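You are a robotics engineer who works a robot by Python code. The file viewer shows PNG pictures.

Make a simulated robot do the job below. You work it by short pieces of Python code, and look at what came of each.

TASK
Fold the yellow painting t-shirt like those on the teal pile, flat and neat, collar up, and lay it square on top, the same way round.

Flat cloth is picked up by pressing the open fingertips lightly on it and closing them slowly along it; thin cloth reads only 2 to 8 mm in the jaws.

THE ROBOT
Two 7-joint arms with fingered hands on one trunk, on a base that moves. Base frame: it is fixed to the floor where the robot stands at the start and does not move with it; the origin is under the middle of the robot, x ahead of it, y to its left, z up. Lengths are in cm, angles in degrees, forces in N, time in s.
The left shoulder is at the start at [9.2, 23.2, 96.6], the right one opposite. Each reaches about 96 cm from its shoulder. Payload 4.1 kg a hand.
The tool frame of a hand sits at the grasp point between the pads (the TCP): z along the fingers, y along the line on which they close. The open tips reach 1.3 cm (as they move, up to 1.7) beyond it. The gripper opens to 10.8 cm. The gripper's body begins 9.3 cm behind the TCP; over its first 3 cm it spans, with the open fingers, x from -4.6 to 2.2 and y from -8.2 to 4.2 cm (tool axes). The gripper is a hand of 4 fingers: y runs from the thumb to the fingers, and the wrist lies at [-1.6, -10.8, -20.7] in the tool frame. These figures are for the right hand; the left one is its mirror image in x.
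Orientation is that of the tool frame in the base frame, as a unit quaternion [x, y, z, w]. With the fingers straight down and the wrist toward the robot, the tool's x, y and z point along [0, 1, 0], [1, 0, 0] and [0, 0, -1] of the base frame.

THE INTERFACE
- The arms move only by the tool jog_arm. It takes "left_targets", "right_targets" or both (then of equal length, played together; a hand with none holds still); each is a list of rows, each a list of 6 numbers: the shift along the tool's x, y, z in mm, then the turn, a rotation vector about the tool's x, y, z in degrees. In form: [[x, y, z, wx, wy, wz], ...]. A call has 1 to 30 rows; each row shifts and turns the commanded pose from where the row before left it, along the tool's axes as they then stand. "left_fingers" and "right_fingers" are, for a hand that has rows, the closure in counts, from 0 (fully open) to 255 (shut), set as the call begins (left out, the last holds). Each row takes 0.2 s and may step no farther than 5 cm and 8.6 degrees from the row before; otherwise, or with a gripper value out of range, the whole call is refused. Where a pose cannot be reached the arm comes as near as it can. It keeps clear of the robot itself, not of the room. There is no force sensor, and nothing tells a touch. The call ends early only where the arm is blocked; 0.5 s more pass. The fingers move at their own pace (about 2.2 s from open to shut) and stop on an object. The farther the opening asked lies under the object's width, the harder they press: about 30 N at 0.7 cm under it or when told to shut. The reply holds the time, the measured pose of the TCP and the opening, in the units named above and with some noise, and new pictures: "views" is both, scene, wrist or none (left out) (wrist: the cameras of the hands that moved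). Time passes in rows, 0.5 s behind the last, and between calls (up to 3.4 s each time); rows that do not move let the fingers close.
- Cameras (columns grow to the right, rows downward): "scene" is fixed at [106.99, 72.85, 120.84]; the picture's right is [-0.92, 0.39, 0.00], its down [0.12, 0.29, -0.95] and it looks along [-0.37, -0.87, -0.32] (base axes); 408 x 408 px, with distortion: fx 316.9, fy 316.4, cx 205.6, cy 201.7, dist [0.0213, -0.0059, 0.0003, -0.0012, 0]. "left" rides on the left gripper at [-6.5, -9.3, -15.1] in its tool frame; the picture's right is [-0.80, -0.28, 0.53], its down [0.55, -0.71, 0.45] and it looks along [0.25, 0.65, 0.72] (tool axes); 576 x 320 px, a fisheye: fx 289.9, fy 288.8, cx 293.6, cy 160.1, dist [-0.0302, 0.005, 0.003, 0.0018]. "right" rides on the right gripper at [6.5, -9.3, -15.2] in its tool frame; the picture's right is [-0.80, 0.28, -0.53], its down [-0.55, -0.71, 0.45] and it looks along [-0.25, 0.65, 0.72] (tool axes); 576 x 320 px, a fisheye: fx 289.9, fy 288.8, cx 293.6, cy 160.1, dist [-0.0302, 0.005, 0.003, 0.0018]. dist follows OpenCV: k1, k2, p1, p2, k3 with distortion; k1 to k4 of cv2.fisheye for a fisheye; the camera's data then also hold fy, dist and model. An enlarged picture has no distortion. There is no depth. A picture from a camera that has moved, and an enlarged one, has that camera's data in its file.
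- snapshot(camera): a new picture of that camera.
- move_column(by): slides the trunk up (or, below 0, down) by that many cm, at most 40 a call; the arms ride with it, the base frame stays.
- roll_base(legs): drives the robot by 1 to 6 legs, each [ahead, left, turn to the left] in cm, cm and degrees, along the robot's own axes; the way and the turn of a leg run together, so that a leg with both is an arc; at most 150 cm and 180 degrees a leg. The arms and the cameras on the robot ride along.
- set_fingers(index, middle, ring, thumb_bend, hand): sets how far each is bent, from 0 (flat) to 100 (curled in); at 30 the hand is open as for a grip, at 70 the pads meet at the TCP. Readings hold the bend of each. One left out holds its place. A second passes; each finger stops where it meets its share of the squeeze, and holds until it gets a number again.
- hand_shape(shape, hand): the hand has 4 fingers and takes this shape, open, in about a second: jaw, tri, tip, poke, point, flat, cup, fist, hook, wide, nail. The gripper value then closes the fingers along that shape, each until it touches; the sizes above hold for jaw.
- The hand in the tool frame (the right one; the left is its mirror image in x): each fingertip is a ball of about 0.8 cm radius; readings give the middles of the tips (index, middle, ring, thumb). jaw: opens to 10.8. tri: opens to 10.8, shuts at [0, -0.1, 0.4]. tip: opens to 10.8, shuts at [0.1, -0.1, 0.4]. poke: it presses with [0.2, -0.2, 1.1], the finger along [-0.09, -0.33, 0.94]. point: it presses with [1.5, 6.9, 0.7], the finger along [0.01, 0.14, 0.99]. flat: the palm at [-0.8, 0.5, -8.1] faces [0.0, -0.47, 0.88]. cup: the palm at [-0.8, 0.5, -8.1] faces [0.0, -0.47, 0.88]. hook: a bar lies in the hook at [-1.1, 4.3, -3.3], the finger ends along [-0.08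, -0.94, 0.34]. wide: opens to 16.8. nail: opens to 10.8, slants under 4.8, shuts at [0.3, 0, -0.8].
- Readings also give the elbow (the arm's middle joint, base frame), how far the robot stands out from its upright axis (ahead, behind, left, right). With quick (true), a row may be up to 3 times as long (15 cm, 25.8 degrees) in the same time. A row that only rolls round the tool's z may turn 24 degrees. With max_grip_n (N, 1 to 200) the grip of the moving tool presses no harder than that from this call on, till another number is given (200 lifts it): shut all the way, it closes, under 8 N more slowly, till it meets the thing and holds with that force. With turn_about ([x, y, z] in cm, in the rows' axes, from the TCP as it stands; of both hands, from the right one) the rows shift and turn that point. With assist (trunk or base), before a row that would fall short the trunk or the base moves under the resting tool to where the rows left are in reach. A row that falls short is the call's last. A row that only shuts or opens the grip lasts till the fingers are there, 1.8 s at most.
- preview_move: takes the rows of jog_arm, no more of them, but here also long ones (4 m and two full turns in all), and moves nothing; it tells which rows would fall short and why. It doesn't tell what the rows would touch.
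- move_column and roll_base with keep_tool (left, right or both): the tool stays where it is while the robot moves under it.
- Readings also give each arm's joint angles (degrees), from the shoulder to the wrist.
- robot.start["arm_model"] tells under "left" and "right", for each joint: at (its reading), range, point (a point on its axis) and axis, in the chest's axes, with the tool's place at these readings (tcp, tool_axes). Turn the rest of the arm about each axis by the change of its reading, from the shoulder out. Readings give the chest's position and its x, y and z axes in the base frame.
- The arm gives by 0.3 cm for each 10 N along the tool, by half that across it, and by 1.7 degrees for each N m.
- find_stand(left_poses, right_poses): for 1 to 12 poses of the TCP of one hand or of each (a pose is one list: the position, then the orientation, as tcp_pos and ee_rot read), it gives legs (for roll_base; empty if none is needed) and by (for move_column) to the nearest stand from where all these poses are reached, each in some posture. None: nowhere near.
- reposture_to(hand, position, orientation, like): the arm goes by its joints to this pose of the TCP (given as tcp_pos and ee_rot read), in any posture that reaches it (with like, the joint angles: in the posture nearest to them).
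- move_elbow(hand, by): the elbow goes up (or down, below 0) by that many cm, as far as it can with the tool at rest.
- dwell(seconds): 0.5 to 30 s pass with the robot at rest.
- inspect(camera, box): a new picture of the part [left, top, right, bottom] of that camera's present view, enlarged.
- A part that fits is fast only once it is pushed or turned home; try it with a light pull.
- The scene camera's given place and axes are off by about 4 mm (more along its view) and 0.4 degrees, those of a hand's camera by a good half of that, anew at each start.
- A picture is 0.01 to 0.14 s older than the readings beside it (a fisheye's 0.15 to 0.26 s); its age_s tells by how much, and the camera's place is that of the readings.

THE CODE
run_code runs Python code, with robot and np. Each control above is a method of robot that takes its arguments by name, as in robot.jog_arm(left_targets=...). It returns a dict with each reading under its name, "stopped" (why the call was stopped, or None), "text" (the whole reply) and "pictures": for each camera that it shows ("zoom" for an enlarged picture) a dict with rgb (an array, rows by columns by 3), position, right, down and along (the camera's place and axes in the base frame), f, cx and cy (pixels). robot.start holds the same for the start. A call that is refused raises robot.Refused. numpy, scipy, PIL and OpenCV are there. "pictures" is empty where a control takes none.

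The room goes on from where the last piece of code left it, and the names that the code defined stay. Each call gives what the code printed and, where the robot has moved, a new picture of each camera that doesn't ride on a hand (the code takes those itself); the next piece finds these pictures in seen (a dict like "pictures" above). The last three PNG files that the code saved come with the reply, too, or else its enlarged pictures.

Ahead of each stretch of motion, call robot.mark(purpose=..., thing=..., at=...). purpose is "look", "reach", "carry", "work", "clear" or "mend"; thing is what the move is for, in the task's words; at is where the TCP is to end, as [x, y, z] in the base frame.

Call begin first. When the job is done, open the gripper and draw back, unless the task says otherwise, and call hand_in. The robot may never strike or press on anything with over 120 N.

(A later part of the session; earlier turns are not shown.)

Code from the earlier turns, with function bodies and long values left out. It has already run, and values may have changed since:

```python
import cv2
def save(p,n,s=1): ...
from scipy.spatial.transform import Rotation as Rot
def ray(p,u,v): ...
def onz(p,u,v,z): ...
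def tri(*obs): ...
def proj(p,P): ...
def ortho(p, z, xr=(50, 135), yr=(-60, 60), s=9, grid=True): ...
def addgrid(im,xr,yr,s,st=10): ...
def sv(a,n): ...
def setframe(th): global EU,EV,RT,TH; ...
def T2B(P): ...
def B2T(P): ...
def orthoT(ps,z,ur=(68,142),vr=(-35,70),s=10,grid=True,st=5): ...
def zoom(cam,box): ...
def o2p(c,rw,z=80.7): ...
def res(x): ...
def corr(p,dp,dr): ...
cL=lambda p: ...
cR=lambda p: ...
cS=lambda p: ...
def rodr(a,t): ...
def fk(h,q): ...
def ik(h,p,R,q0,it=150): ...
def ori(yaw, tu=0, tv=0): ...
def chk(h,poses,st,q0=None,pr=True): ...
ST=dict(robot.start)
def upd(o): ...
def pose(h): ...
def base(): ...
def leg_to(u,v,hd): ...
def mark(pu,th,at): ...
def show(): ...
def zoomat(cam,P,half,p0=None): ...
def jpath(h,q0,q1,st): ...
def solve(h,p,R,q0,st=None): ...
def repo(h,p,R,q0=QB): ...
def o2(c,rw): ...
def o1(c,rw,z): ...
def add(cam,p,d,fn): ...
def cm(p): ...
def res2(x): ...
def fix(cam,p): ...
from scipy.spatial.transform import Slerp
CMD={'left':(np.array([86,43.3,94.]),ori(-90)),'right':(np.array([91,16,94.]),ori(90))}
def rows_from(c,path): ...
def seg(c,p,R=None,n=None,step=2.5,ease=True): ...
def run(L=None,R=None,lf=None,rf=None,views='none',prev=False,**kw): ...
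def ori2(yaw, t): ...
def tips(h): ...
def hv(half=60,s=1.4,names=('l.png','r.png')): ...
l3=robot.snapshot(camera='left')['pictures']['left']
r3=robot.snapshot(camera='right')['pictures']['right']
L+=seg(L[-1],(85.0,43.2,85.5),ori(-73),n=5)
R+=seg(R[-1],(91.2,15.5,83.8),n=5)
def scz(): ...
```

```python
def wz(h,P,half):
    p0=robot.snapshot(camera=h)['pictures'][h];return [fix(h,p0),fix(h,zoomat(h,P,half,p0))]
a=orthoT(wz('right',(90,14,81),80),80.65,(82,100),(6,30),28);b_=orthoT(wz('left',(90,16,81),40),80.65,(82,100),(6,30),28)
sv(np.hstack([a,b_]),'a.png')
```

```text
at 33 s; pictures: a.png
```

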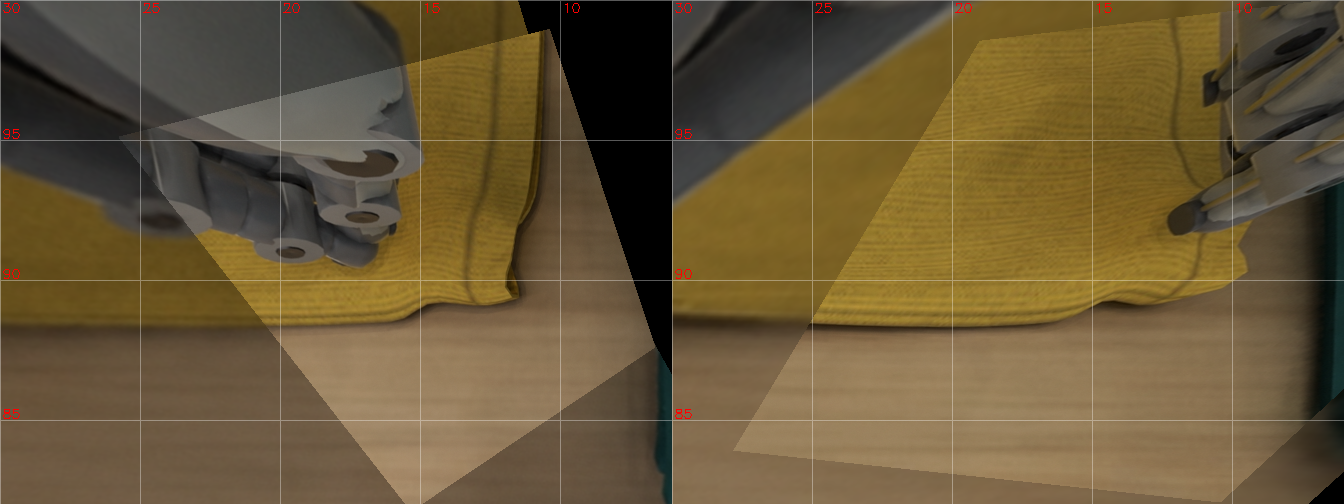

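```python
mark('mend','yellow t-shirt, near hem corner',(89.9,15.1,81.5))
R=seg(CMD['right'],(89.9,15.1,82.8),n=5);R+=seg(R[-1],(89.9,15.1,81.5),n=3)
o=run(None,R,rf=145);print(ST['right_fingertips'])
a=zoomat('right',pose('right')[0],70)['rgb']
o=run(None,[CMD['right']]*7,rf=255);print(ST['right_fingertips'])
sv(np.hstack([a,zoomat('right',pose('right')[0],70)['rgb']]),'h.png')
sv(zoomat('left',pose('right')[0],28)['rgb'],'a.png')
```

```text
right at [89.97 15.26 81.37] off [ 0.07  0.16 -0.13] ang 0.2 gap 4.78 bend [53.0, 53.0, 53.0, 52.0] q [ 41.  59. -56. 124.  82. -56. -27.]
[[0.88, 3.1, 0.36], [-0.97, 3.1, 0.4], [-2.69, 3.01, 0.04], [-0.36, -3.2, 0.21]]
right at [89.98 15.27 81.39] off [ 0.08  0.17 -0.11] ang 0.2 gap 0.69 bend [68.0, 70.0, 71.0, 65.0] q [ 41.  59. -56. 124.  82. -56. -27.]
[[0.92, 0.96, 0.48], [-0.85, 0.57, 0.42], [-2.68, 0.17, 0.14], [0.02, -1.57, 0.28]]
at 38 s; pictures: scene, h.png, a.png
```

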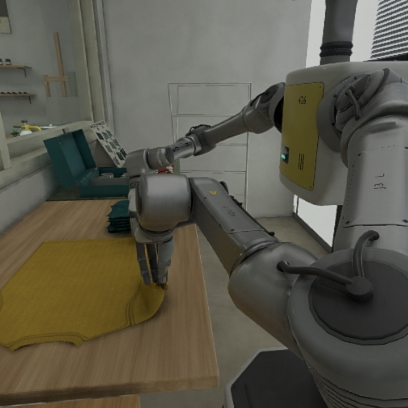

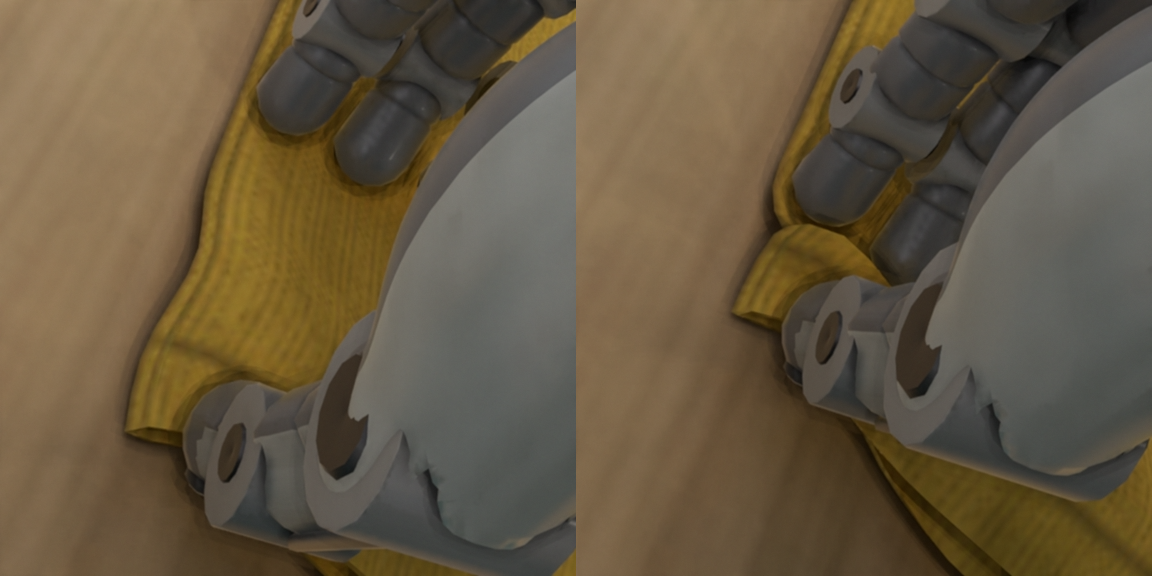

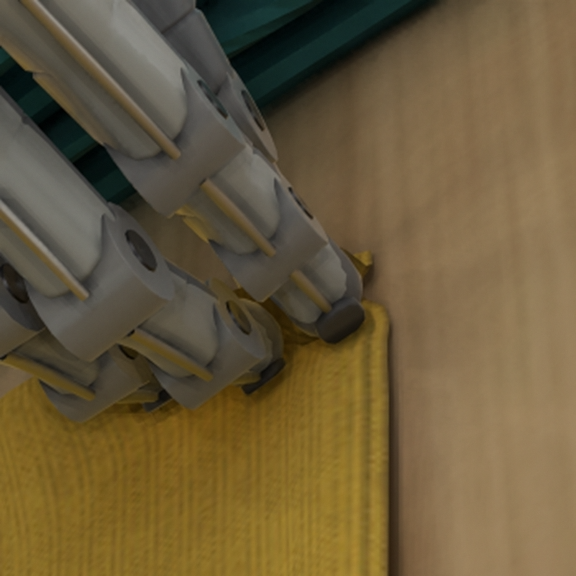

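```python
from scipy.interpolate import CubicSpline, PchipInterpolator
from scipy.spatial.transform import RotationSpline
def spline(c,wps,n,ts=None):
    P=np.array([c[0]]+[w[0] for w in wps],float);Rs=[c[1]]+[w[1] for w in wps]
    if ts is None: ts=np.linspace(0,1,len(P))
    s=np.arange(1,n+1)/n;s=.6*s+.4*(1-np.cos(np.pi*s))/2
    f=PchipInterpolator(ts,P);g=Slerp(ts,Rot.from_matrix(Rs))
    return [(f(t),g(min(t,1)).as_matrix()) for t in s]
mark('work','yellow t-shirt, fold the near side in',(94.5,42.8,92.6))
L=spline(CMD['left'],[((86.3,43.1,87.3),ori(-77)),((90,42.9,90.8),ori2(-83,-7)),((94.5,42.8,92.6),ori2(-90,-15))],14)
R=spline(CMD['right'],[((90.4,15.1,83.2),ori(90)),((92.5,15.1,85.4),ori2(90,-7)),((95.3,15.1,86.6),ori2(90,-15))],14)
o=run(L,R);print(ST['right_fingertips'])
hv(90)
save(zoom('scene',[0,170,210,380]),'s.png',2.4)
```

```text
left at [94.4  42.76 92.8 ] off [-0.1  -0.04  0.2 ] ang 0.3 gap 0.0 bend [69.0, 70.0, 71.0, 70.0] q [ 57.  54. -49. 109. 108. -74. -26.]
right at [95.37 15.14 86.64] off [0.07 0.04 0.04] ang 0.2 gap 0.0 bend [70.0, 71.0, 71.0, 70.0] q [ 53.  54. -52. 105. 106. -71. -33.]
[[0.88, 0.18, 0.43], [-0.86, 0.24, 0.65], [-2.77, 0.06, 0.07], [0.02, -1.21, 0.31]]
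at 43 s; pictures: scene, h.png, s.png
```

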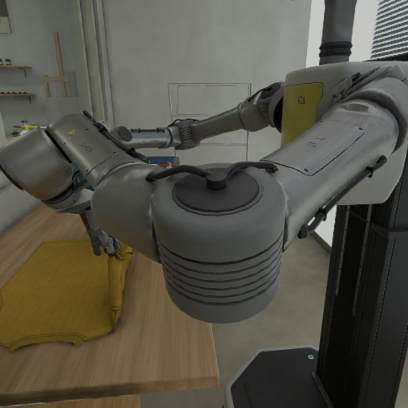

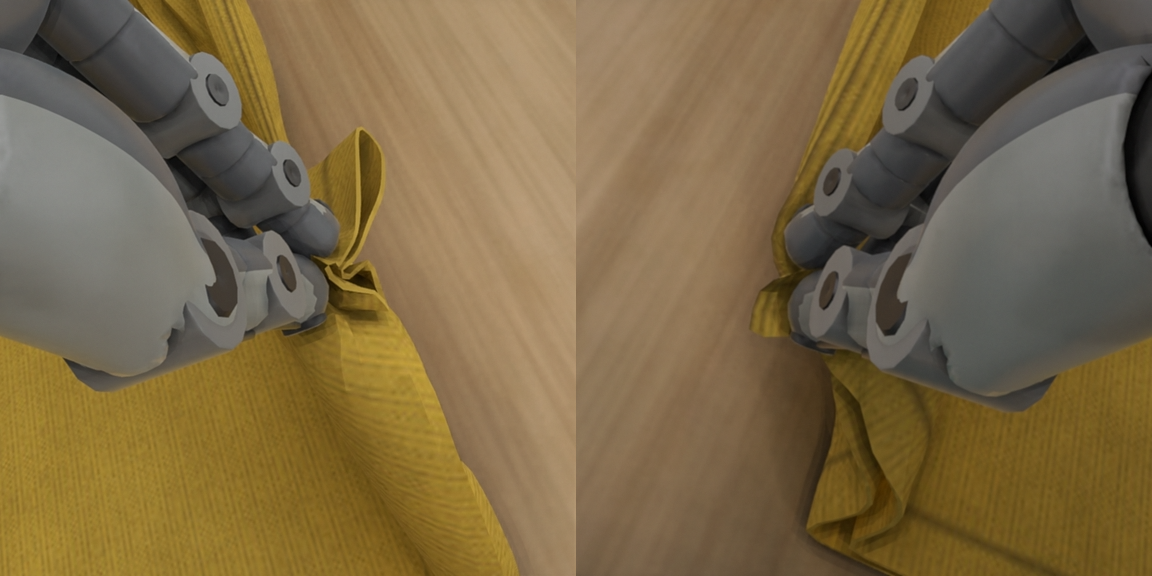

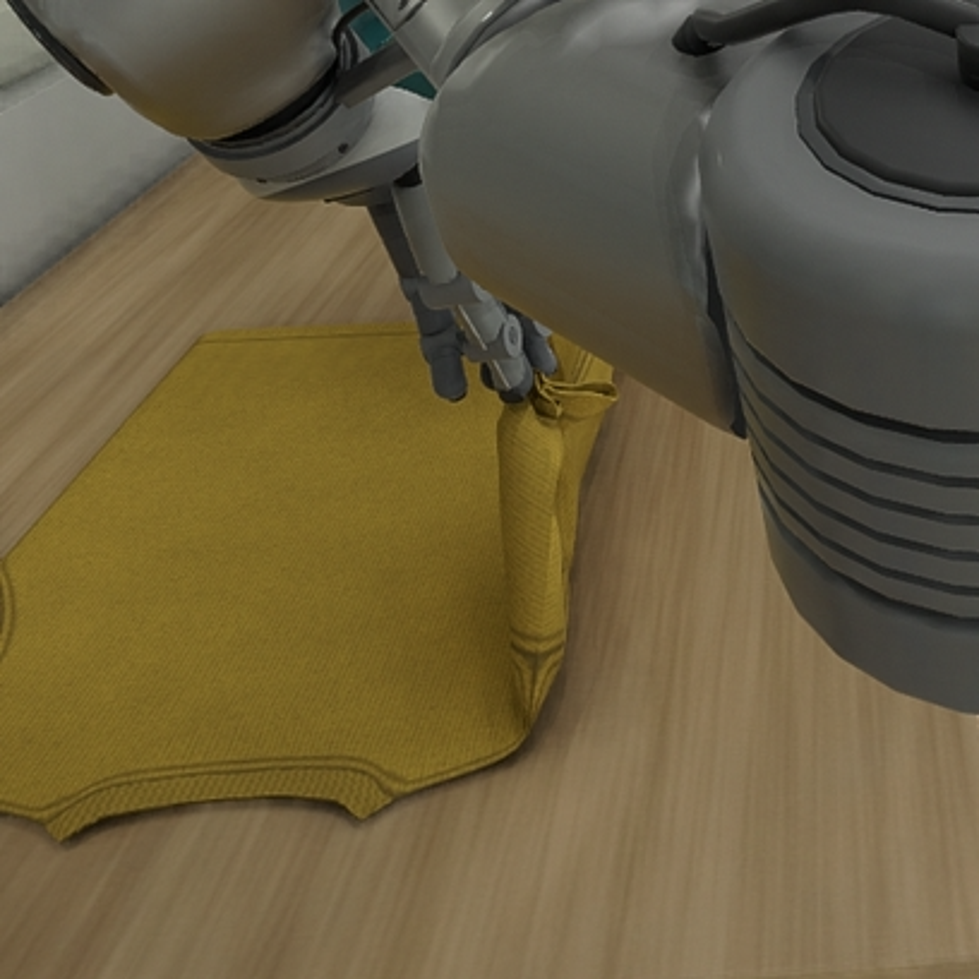

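```python
o=upd(robot.roll_base(legs=[leg_to(53,29.5,0)],keep_tool='both'));show()
for h in CMD:
    p,R=pose(h);print(h,(p-CMD[h][0]).round(2),np.degrees(Rot.from_matrix(R.T@CMD[h][1]).magnitude()));CMD[h]=(p,R)
L=spline(CMD['left'],[((100,42.7,90.8),ori2(-95,-30)),((104.6,42.7,87.6),ori2(-100,-43)),((107.6,42.7,84.4),ori2(-105,-52))],16)
R=spline(CMD['right'],[((97.6,15.0,86.1),ori2(90,-30)),((99.5,15.0,85.1),ori2(90,-43)),((100.7,15.0,84.2),ori2(90,-52))],16)
run(L,R,prev=True)
```

```text
base [ 53.6  29.    0.2 118.3]
left [94.63 42.8  92.61] z [-0.26  0.   -0.97] y [-0. -1. -0.] gap 0.0 [49.1, 64.6, -48.6, 134.6, 103.5, -65.1, -13.1]
right [95.42 15.11 86.55] z [-0.26  0.   -0.97] y [-0.  1.  0.] gap 0.0 [44.7, 62.9, -53.4, 130.3, 98.3, -62.2, -19.2]
left [ 0.13 -0.    0.01] 0.28376374281782335
right [ 0.12  0.01 -0.05] 0.144010015261704
every row is in reach
left fingertips at the last pose, as now bent (base frame): [[113.9, 9.4, 85.1], [116.1, 9.6, 83.7], [116.6, 8.6, 82.4], [115.2, 10.0, 84.5]]
right fingertips at the last pose, as now bent (base frame): [[99.9, -14.7, 84.7], [100.8, -14.9, 83.1], [102.2, -15.6, 82.0], [100.0, -16.2, 84.0]]
at 50 s; pictures: scene
```

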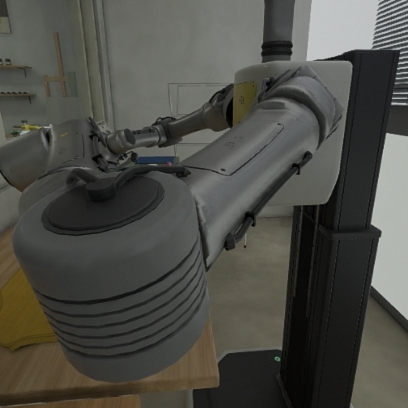

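```python
mark('work','yellow t-shirt, fold the near side in',(107.6,42.7,84.4))
o=run(L,R)
l3=robot.snapshot(camera='left')['pictures']['left'];r3=robot.snapshot(camera='right')['pictures']['right']
def both():
    global l3,r3
    l3=robot.snapshot(camera='left')['pictures']['left'];r3=robot.snapshot(camera='right')['pictures']['right']
    sv(np.vstack([cv2.resize(l3['rgb'],None,fx=2,fy=2,interpolation=cv2.INTER_CUBIC),cv2.resize(r3['rgb'],None,fx=2,fy=2,interpolation=cv2.INTER_CUBIC)]),'lr.png')
both()
def top(ur=(85,125),vr=(5,62),z=81.0,s=14,P=(100,33,81),half=150,n='a.png'):
    sv(np.vstack([orthoT(wz('left',P,half),z,ur,vr,s),orthoT(wz('right',P,half),z,ur,vr,s)]),n)
top()
save(zoom('scene',[0,170,210,380]),'s.png',2.4)
```

```text
left at [107.27  42.53  84.62] off [-0.33 -0.17  0.22] ang 0.3 gap 0.0 bend [66.0, 74.0, 72.0, 70.0] q [  62.   29.  -57.   59.  123. -109.  -42.]
right at [100.65  14.97  84.27] off [-0.05 -0.03  0.07] ang 0.1 gap 0.0 bend [70.0, 71.0, 71.0, 70.0] q [ 51.  45. -55.  87. 127. -89. -27.]
at 54 s; pictures: scene, lr.png, a.png, s.png
```

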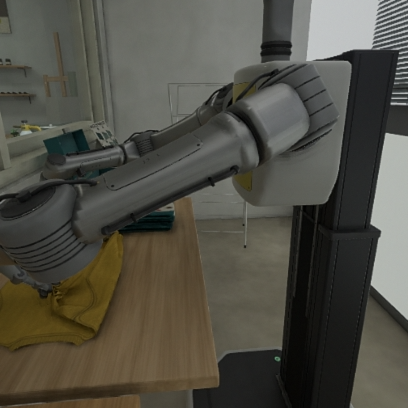

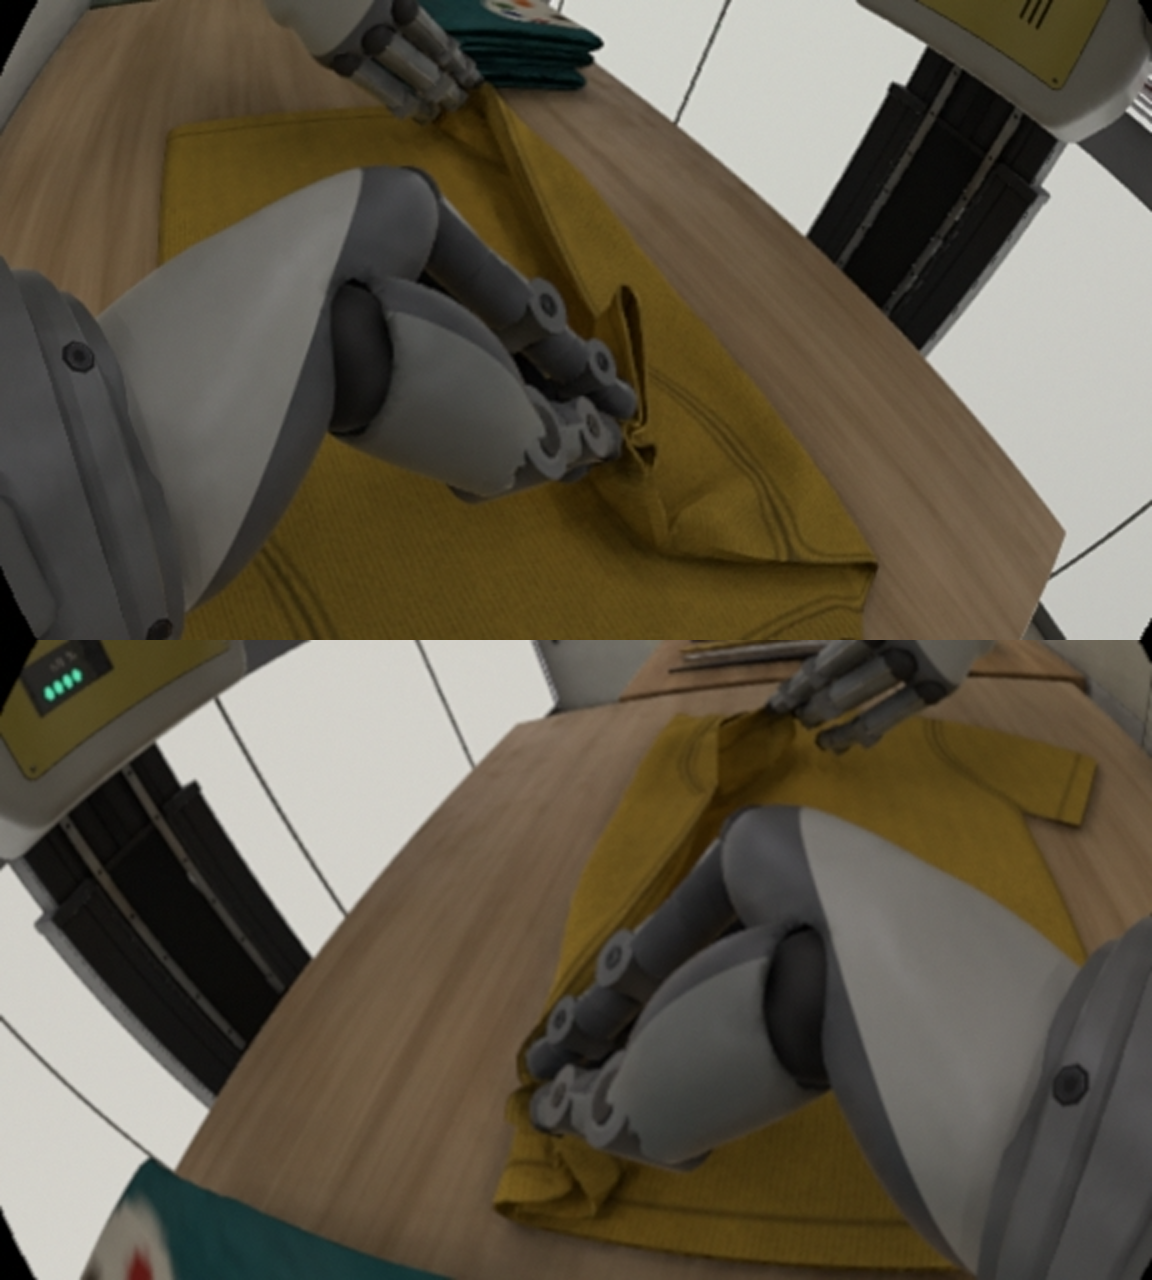

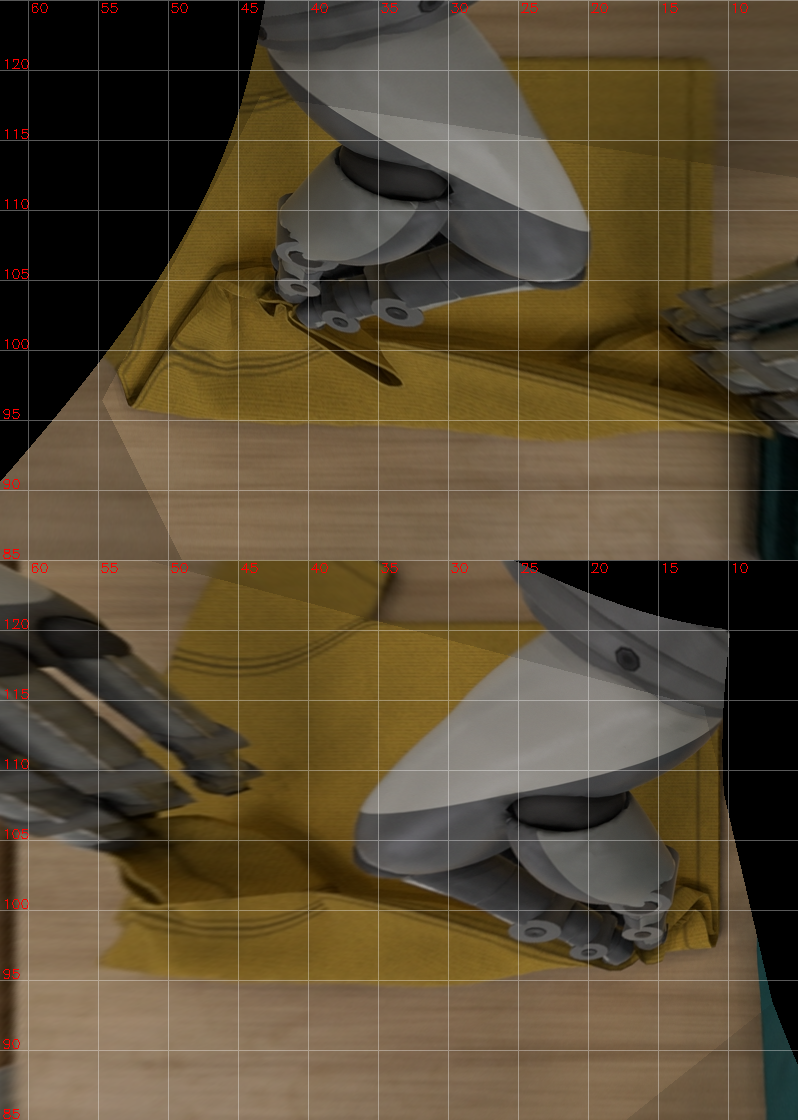

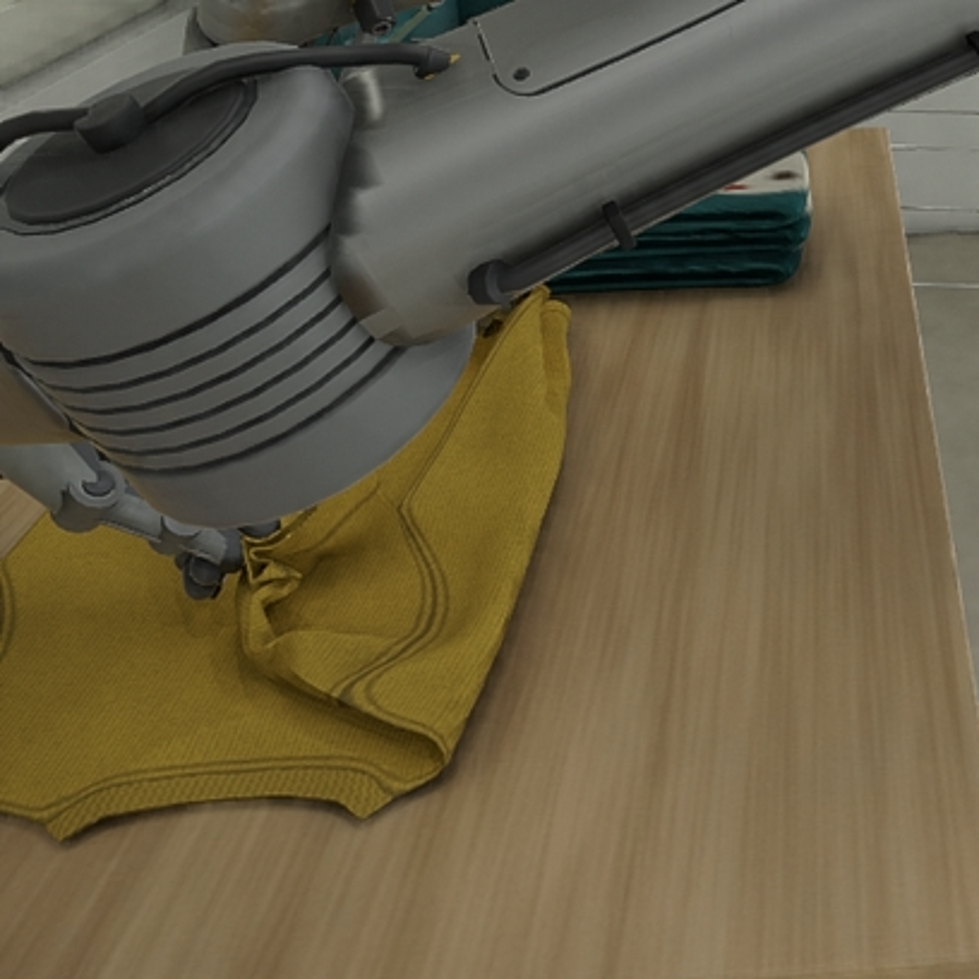

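```python
mark('clear','yellow t-shirt, near side',(116,43,92))
L=seg(CMD['left'],(108.6,42.7,83.7),n=3);R=seg(CMD['right'],(100.7,14.7,83.7),n=3)
o=run(L,R)
L=[CMD['left']]*3;R=[CMD['right']]*3
L+=spline(L[-1],[((111.5,43.2,85.5),ori2(-103,-46)),((117,43.5,94),ori2(-100,-12))],11,ts=[0,.4,1])
R+=spline(R[-1],[((103.5,14.7,85.5),ori2(90,-46)),((113,15,94),ori2(90,-12))],11,ts=[0,.4,1])
o=run(L,R,lf=140,rf=140)
both();top((85,137),(5,62),s=13)
save(zoom('scene',[0,170,210,380]),'s.png',2.4)
```

```text
left at [108.39  42.56  83.85] off [-0.21 -0.14  0.15] ang 0.5 gap 0.0 bend [66.0, 74.0, 72.0, 70.0] q [  63.   27.  -57.   53.  121. -110.  -45.]
right at [100.64  14.76  83.77] off [-0.06  0.06  0.07] ang 0.1 gap 0.0 bend [70.0, 71.0, 72.0, 70.0] q [ 51.  45. -55.  87. 127. -89. -28.]
left at [116.92  43.54  94.23] off [-0.08  0.04  0.23] ang 0.3 gap 4.78 bend [52.0, 52.0, 52.0, 53.0] q [ 66.  45. -50.  83. 112. -87. -47.]
right at [112.88  15.16  93.9 ] off [-0.12  0.16 -0.1 ] ang 0.1 gap 4.96 bend [52.0, 52.0, 52.0, 51.0] q [ 61.  52. -50.  99. 109. -76. -33.]
at 60 s; pictures: scene, lr.png, a.png, s.png
```

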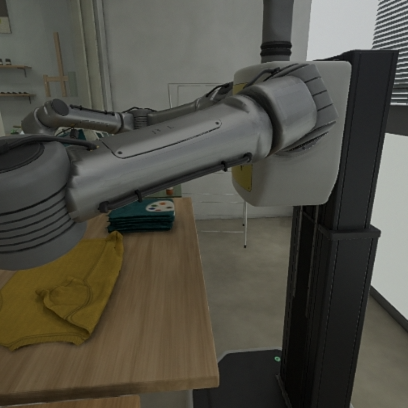

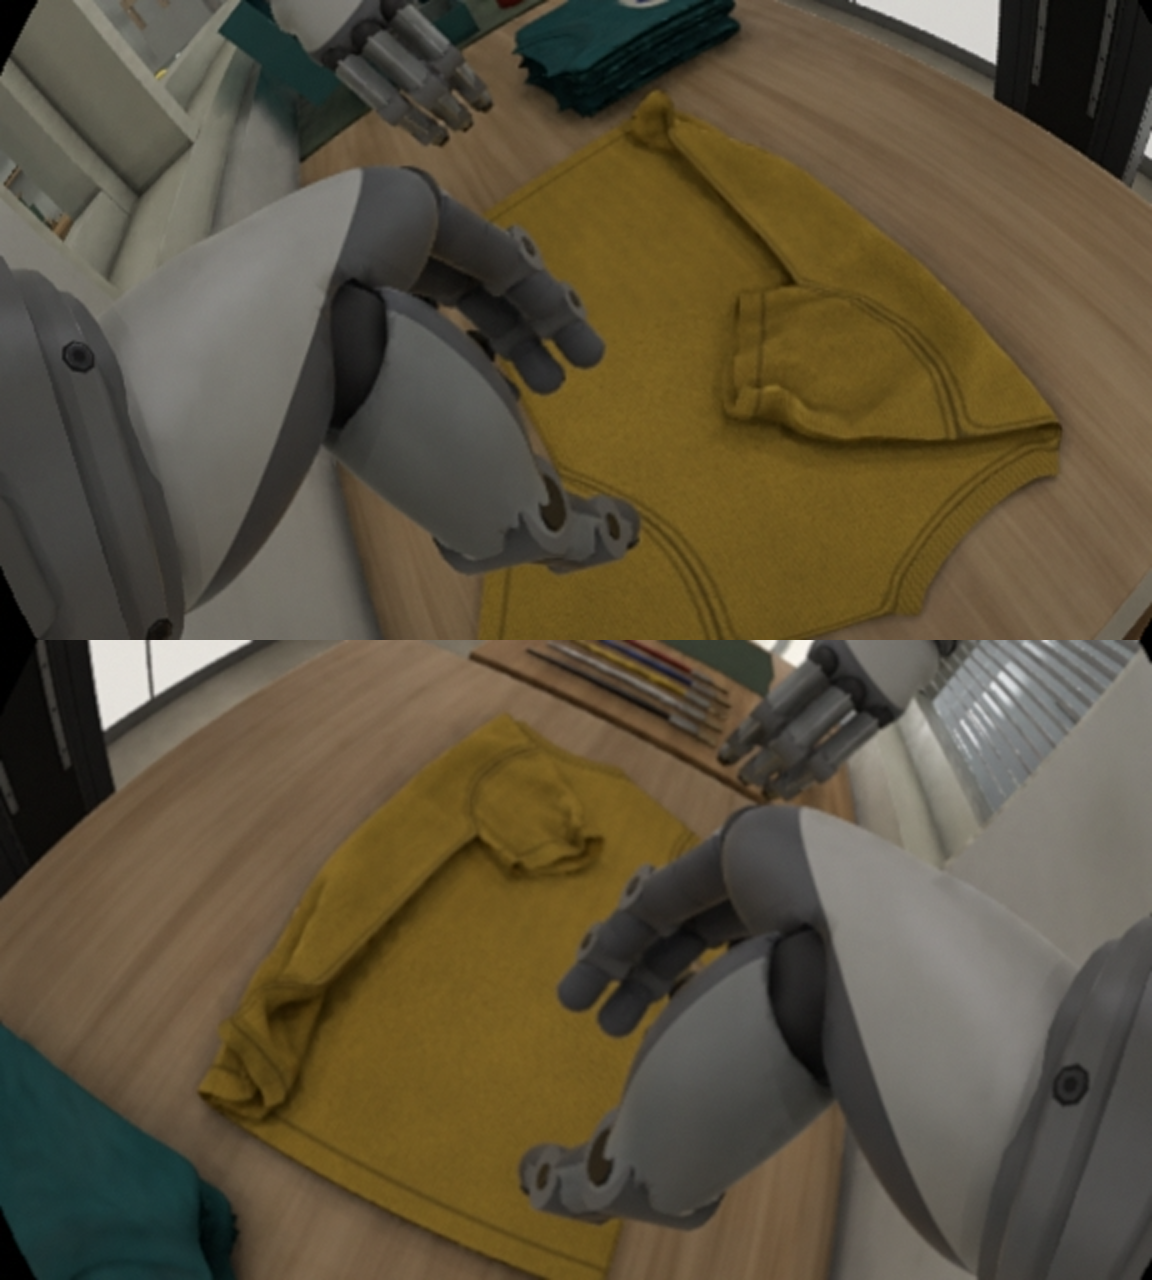

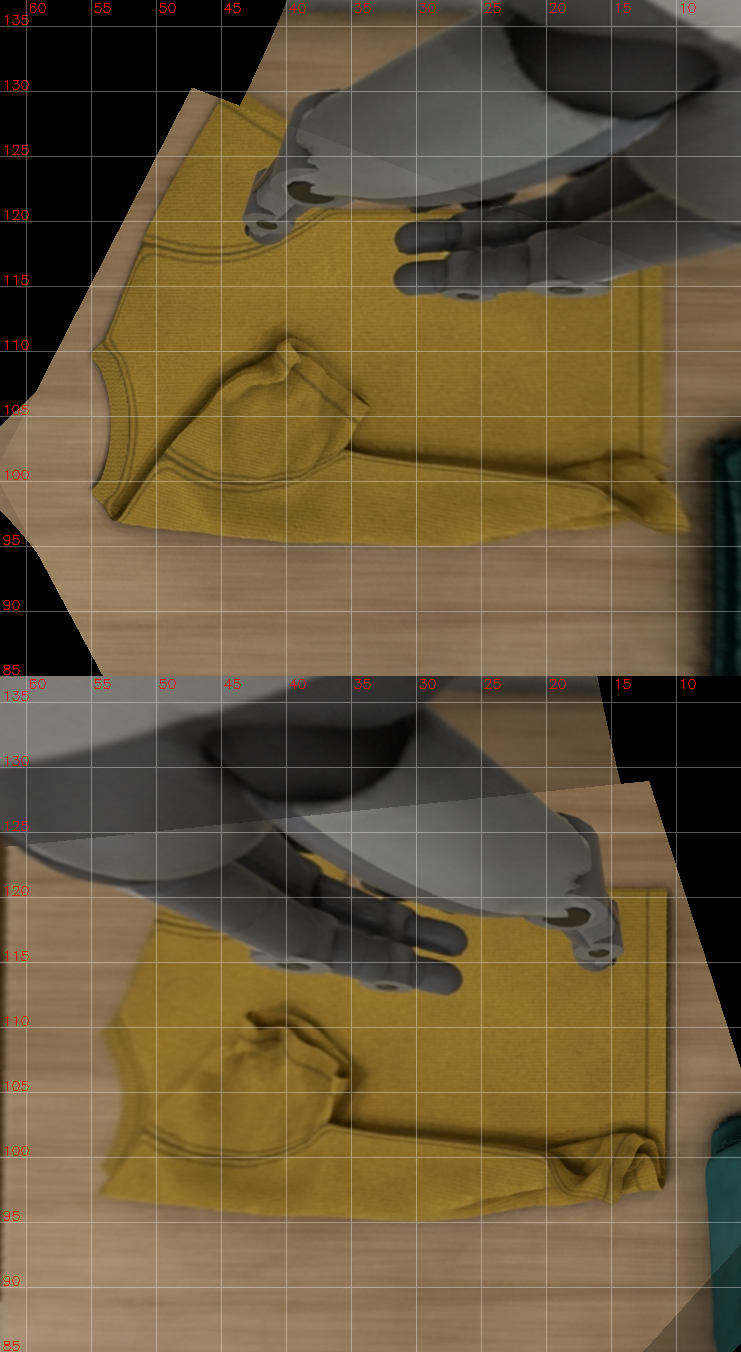

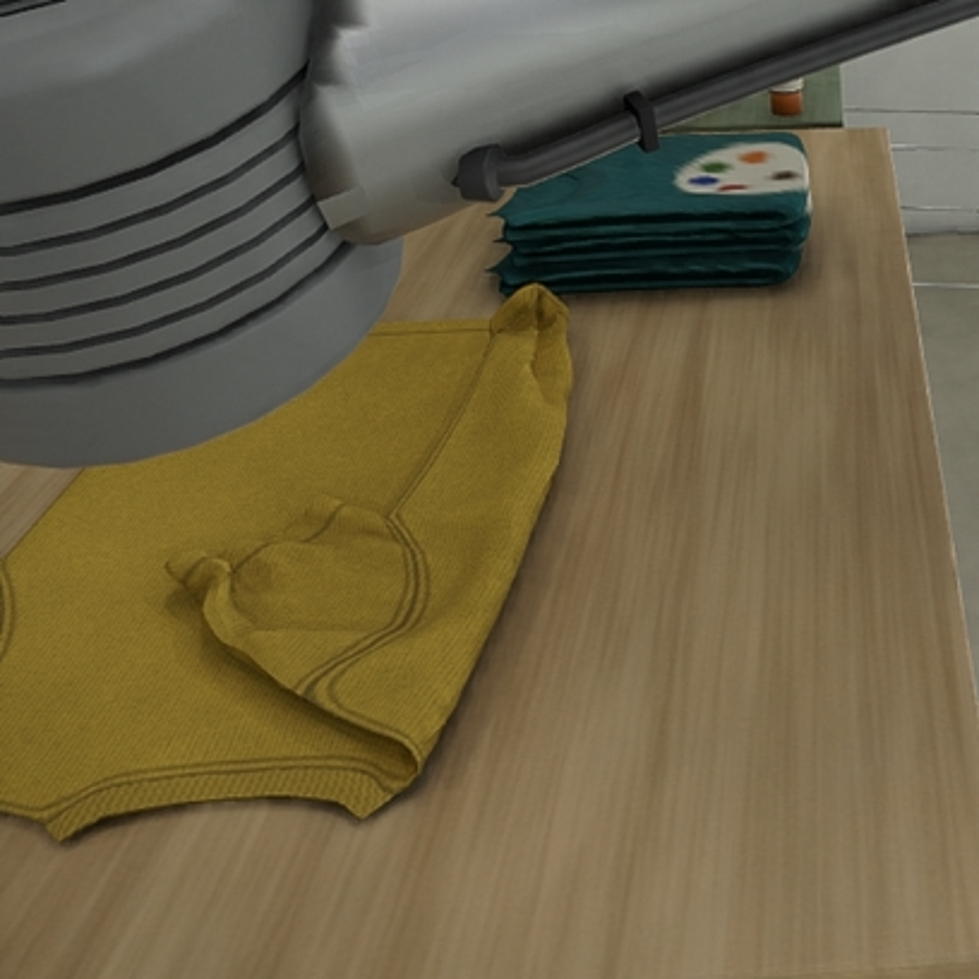

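```python
a=zoomat('right',(99,15,82),48);b_=zoomat('left',(99,15,82),28)
sv(np.hstack([a['rgb'],b_['rgb']]),'h.png');ZA,ZB=fix('right',a),fix('left',b_)
ZC=fix('scene',zoom('scene',[90,215,150,275]));save(ZC,'s.png',2)
```

```text
at 60 s; pictures: h.png, s.png
```

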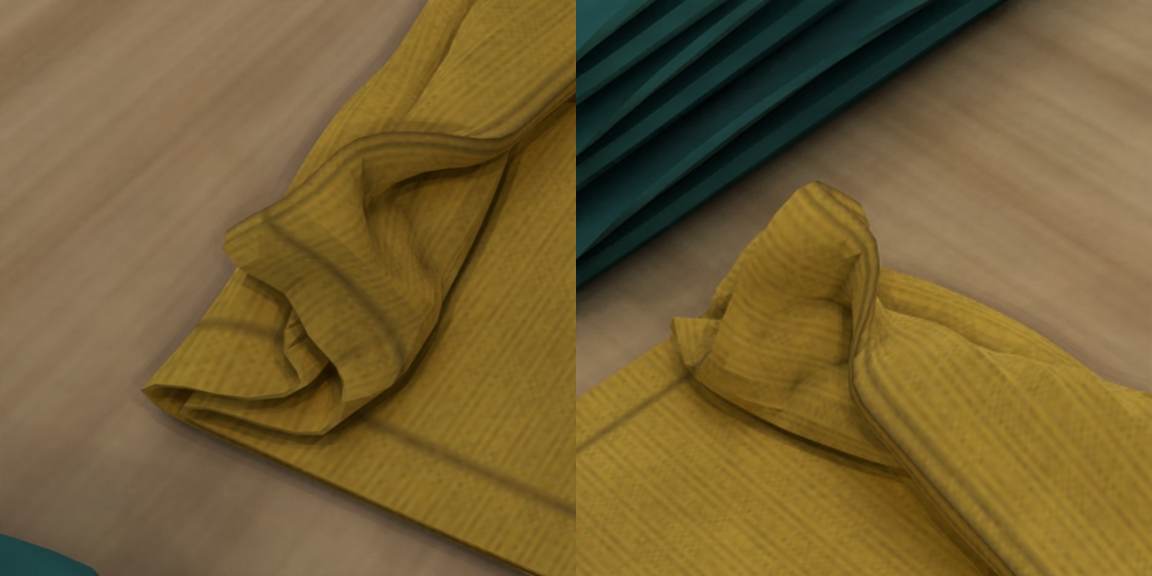

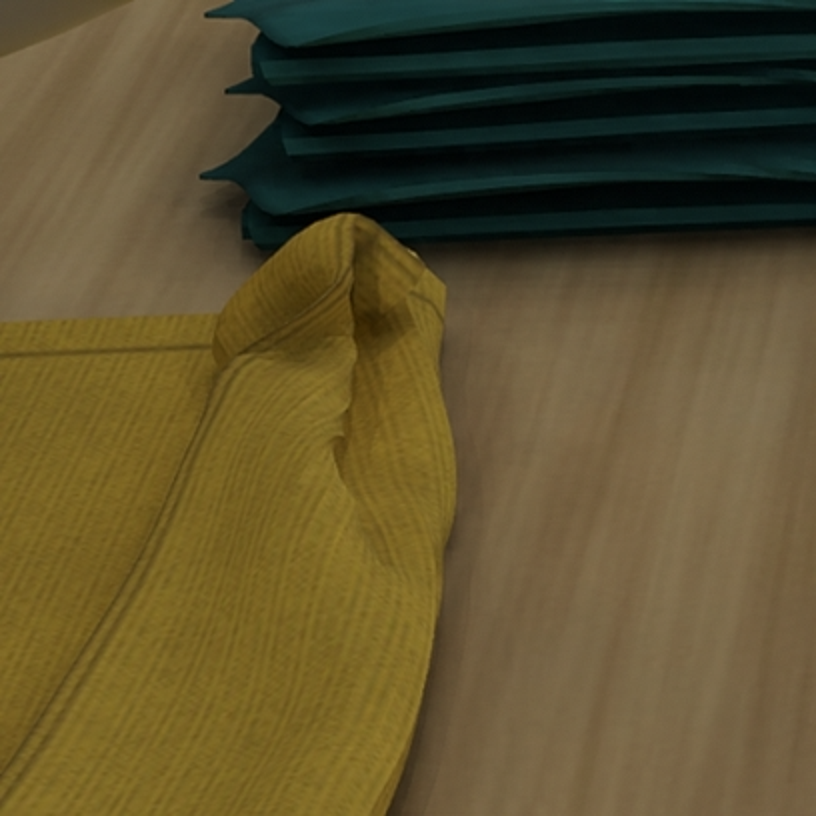

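```python
def triT(*o):
    X,e=tri(*o);return B2T(X).round(1),e
print('tip',triT((ZA,226,240),(ZC,210,129)),triT((ZA,226,240),(ZB,240,182)),triT((ZA,226,240),(ZB,286,207)))
print('stitch',triT((ZA,265,212),(ZC,172,108)),triT((ZA,265,212),(ZB,245,184)))
print('seam bend',triT((ZA,362,140),(ZB,296,250),(ZC,175,132)))
print('seam low',triT((ZA,505,142),(ZB,280,375),(ZC,118,181)))
print('roll',triT((ZA,402,365),(ZB,118,372)))
print('fold corner',triT((ZA,143,389),(ZC,222,143)))
```

```text
tip (array([97.4, 14. , 83.2]), [0.1, 0.1]) (array([98. , 13.8, 84. ]), [0.07, 0.07]) (array([97.4, 14.1, 83. ]), [0.05, 0.05])
stitch (array([98.6, 14.5, 84.6]), [0.18, 0.18]) (array([98.3, 14.5, 84.4]), [0.01, 0.01])
seam bend (array([98.6, 17. , 84.2]), [0.17, 0.24, 0.39])
seam low (array([100.7,  19. ,  83.2]), [0.36, 0.02, 0.38])
roll (array([102. ,  13.6,  81.5]), [0.06, 0.06])
fold corner (array([97.5, 11. , 81.2]), [0.08, 0.08])
at 60 s; pictures: none, as the robot has not moved
```

```python
mark('mend','yellow t-shirt, curled hem corner',(107.5,13.6,82.5))
R=spline(CMD['right'],[((98,15,90),ori2(90,-8)),((93.2,15,86.5),ori2(90,-3)),((93.2,15,83.2),ori(90))],15,ts=[0,.5,.78,1])
R+=spline(R[-1],[((99,14.9,83.1),ori(90)),((103,14.3,82.7),ori(90)),((107.5,13.6,82.45),ori(90))],15,ts=[0,.4,.7,1])
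run(None,R,prev=True)
o=run(None,R,rf=215)
a=zoomat('right',(101,15,82),70);b_=zoomat('left',(101,15,82),32)
sv(np.hstack([a['rgb'],b_['rgb']]),'h.png')
ZC=fix('scene',zoom('scene',[70,205,150,285]));save(ZC,'s.png',2)
```

```text
every row is in reach
right fingertips at the last pose, as now bent (base frame): [[106.8, -15.1, 82.1], [108.5, -15.6, 82.1], [110.3, -16.2, 82.5], [106.1, -21.7, 82.2]]
right at [107.41  13.57  82.43] off [-0.09 -0.03 -0.02] ang 0.3 gap 1.7 bend [64.0, 64.0, 64.0, 64.0] q [ 46.  58. -55. 116.  89. -58. -33.]
at 67 s; pictures: scene, h.png, s.png
```

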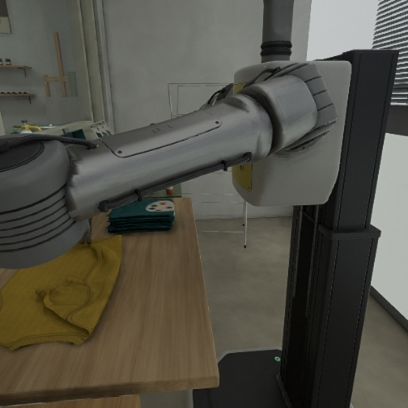

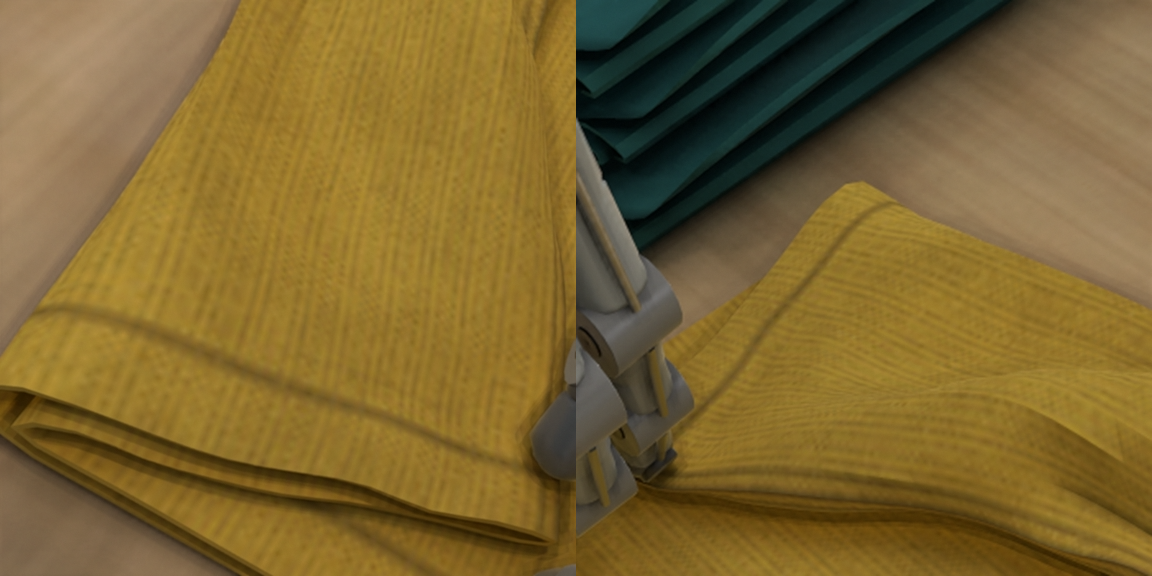

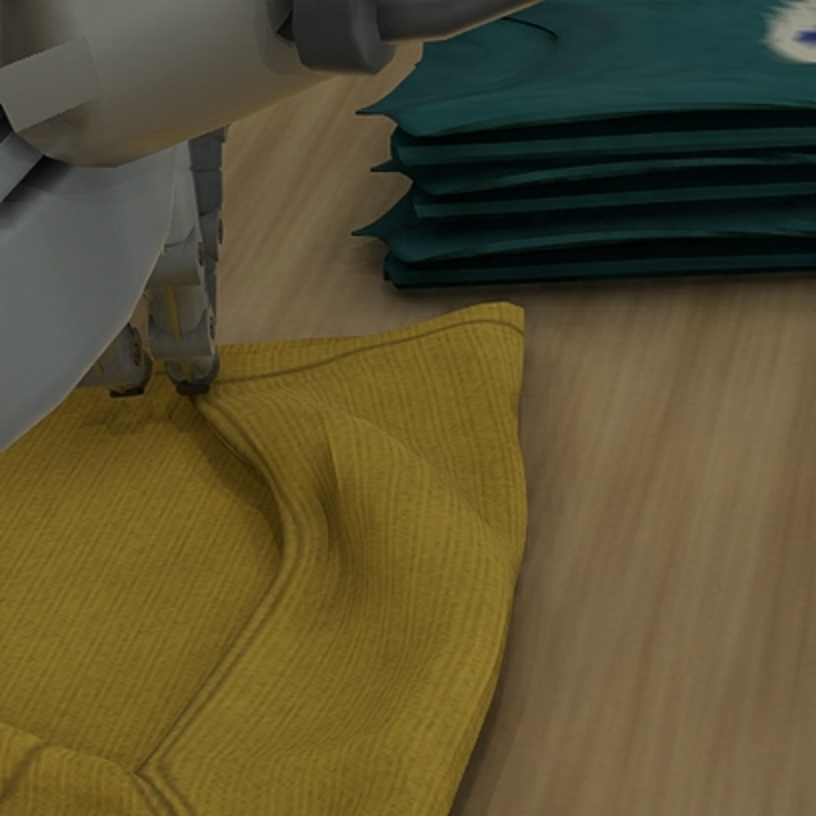

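```python
def wz2(h,Ps,half):
    p0=robot.snapshot(camera=h)['pictures'][h];return [fix(h,p0)]+[fix(h,zoomat(h,P,half,p0)) for P in Ps]
A=wz2('left',[(122,42,81),(104,44,81),(102,22,81)],90);B=wz2('right',[(100,30,81),(100,16,81)],90)
sv(np.hstack([orthoT(A,81,(88,137),(5,60),14),orthoT(B,81,(88,137),(5,60),14)]),'a.png')
sv(orthoT(scz(),81,(88,125),(5,60),18),'b.png')
```

```text
at 67 s; pictures: a.png, b.png
```

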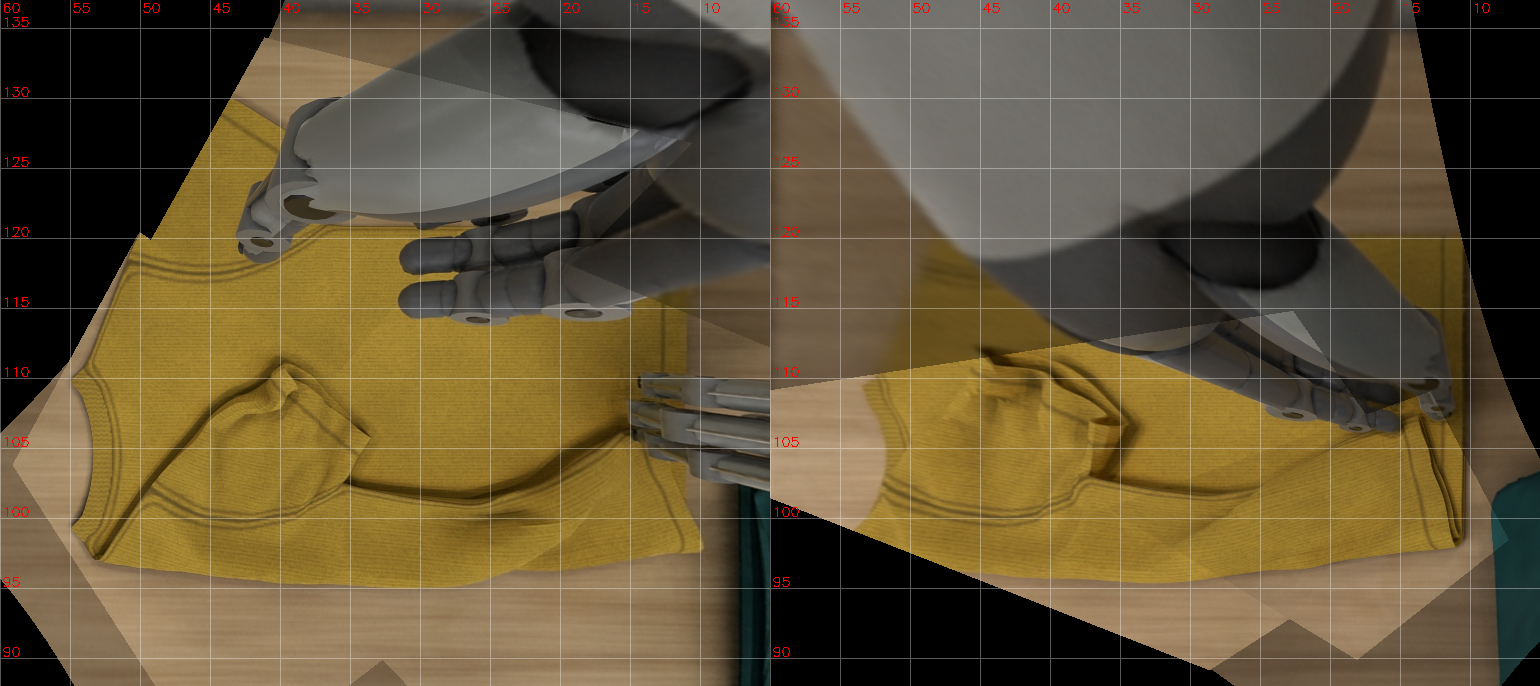

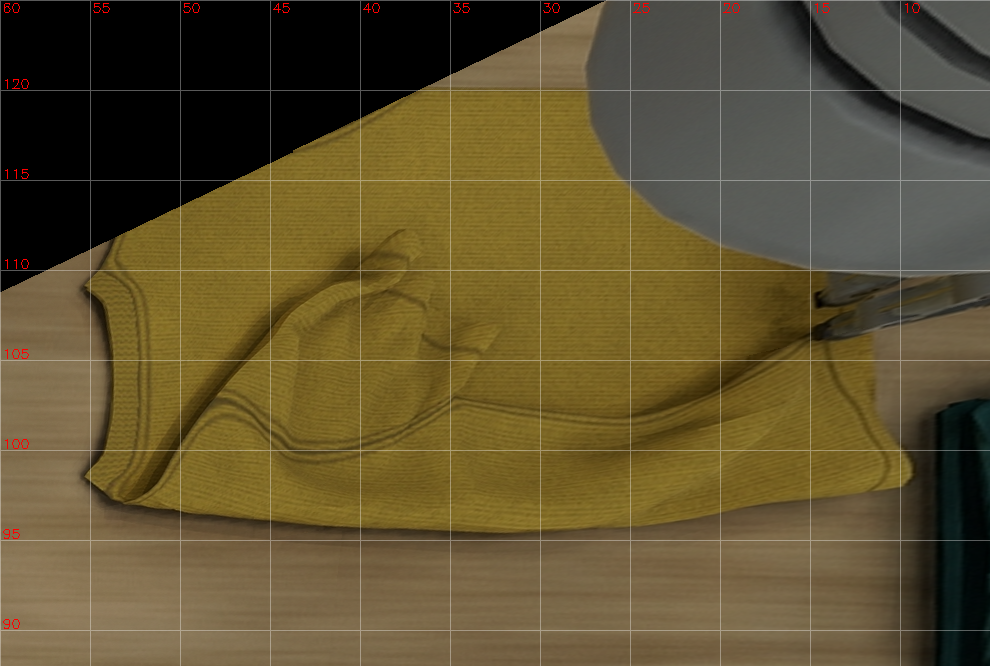

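```python
mark('work','yellow t-shirt, smooth the near flap',(100.6,47.2,82.05))
L=spline(CMD['left'],[((106,45,87),ori(-92)),((102.9,45.3,84),ori(-90)),((102.9,45.3,82.05),ori(-90))],13,ts=[0,.5,.8,1])
R=[CMD['right']]*5+spline(CMD['right'],[((106.6,14.3,83.2),ori(90)),((104.7,15.2,83.0),ori(90)),((104.4,15.3,82.0),ori(90))],8)
run(L,R,prev=True)
o=run(L,R,lf=215)
hv(80)
sv(orthoT(scz(),81,(88,125),(5,60),18),'b.png')
```

```text
every row is in reach
left fingertips at the last pose, as now bent (base frame): [[109.8, 10.5, 81.7], [111.6, 9.9, 81.8], [113.2, 9.4, 82.2], [112.8, 16.4, 81.9]]
right fingertips at the last pose, as now bent (base frame): [[103.9, -14.1, 81.6], [105.6, -14.6, 81.6], [107.3, -15.1, 82.0], [103.8, -17.5, 81.7]]
left at [102.81  45.41  82.22] off [-0.09  0.11  0.17] ang 0.2 gap 1.58 bend [64.0, 64.0, 64.0, 64.0] q [ 41.  61. -54. 124.  84. -57. -28.]
right at [104.28  15.14  81.97] off [-0.12 -0.16 -0.03] ang 0.3 gap 1.7 bend [64.0, 64.0, 64.0, 64.0] q [ 44.  58. -57. 121.  84. -57. -27.]
at 70 s; pictures: scene, h.png, b.png
```

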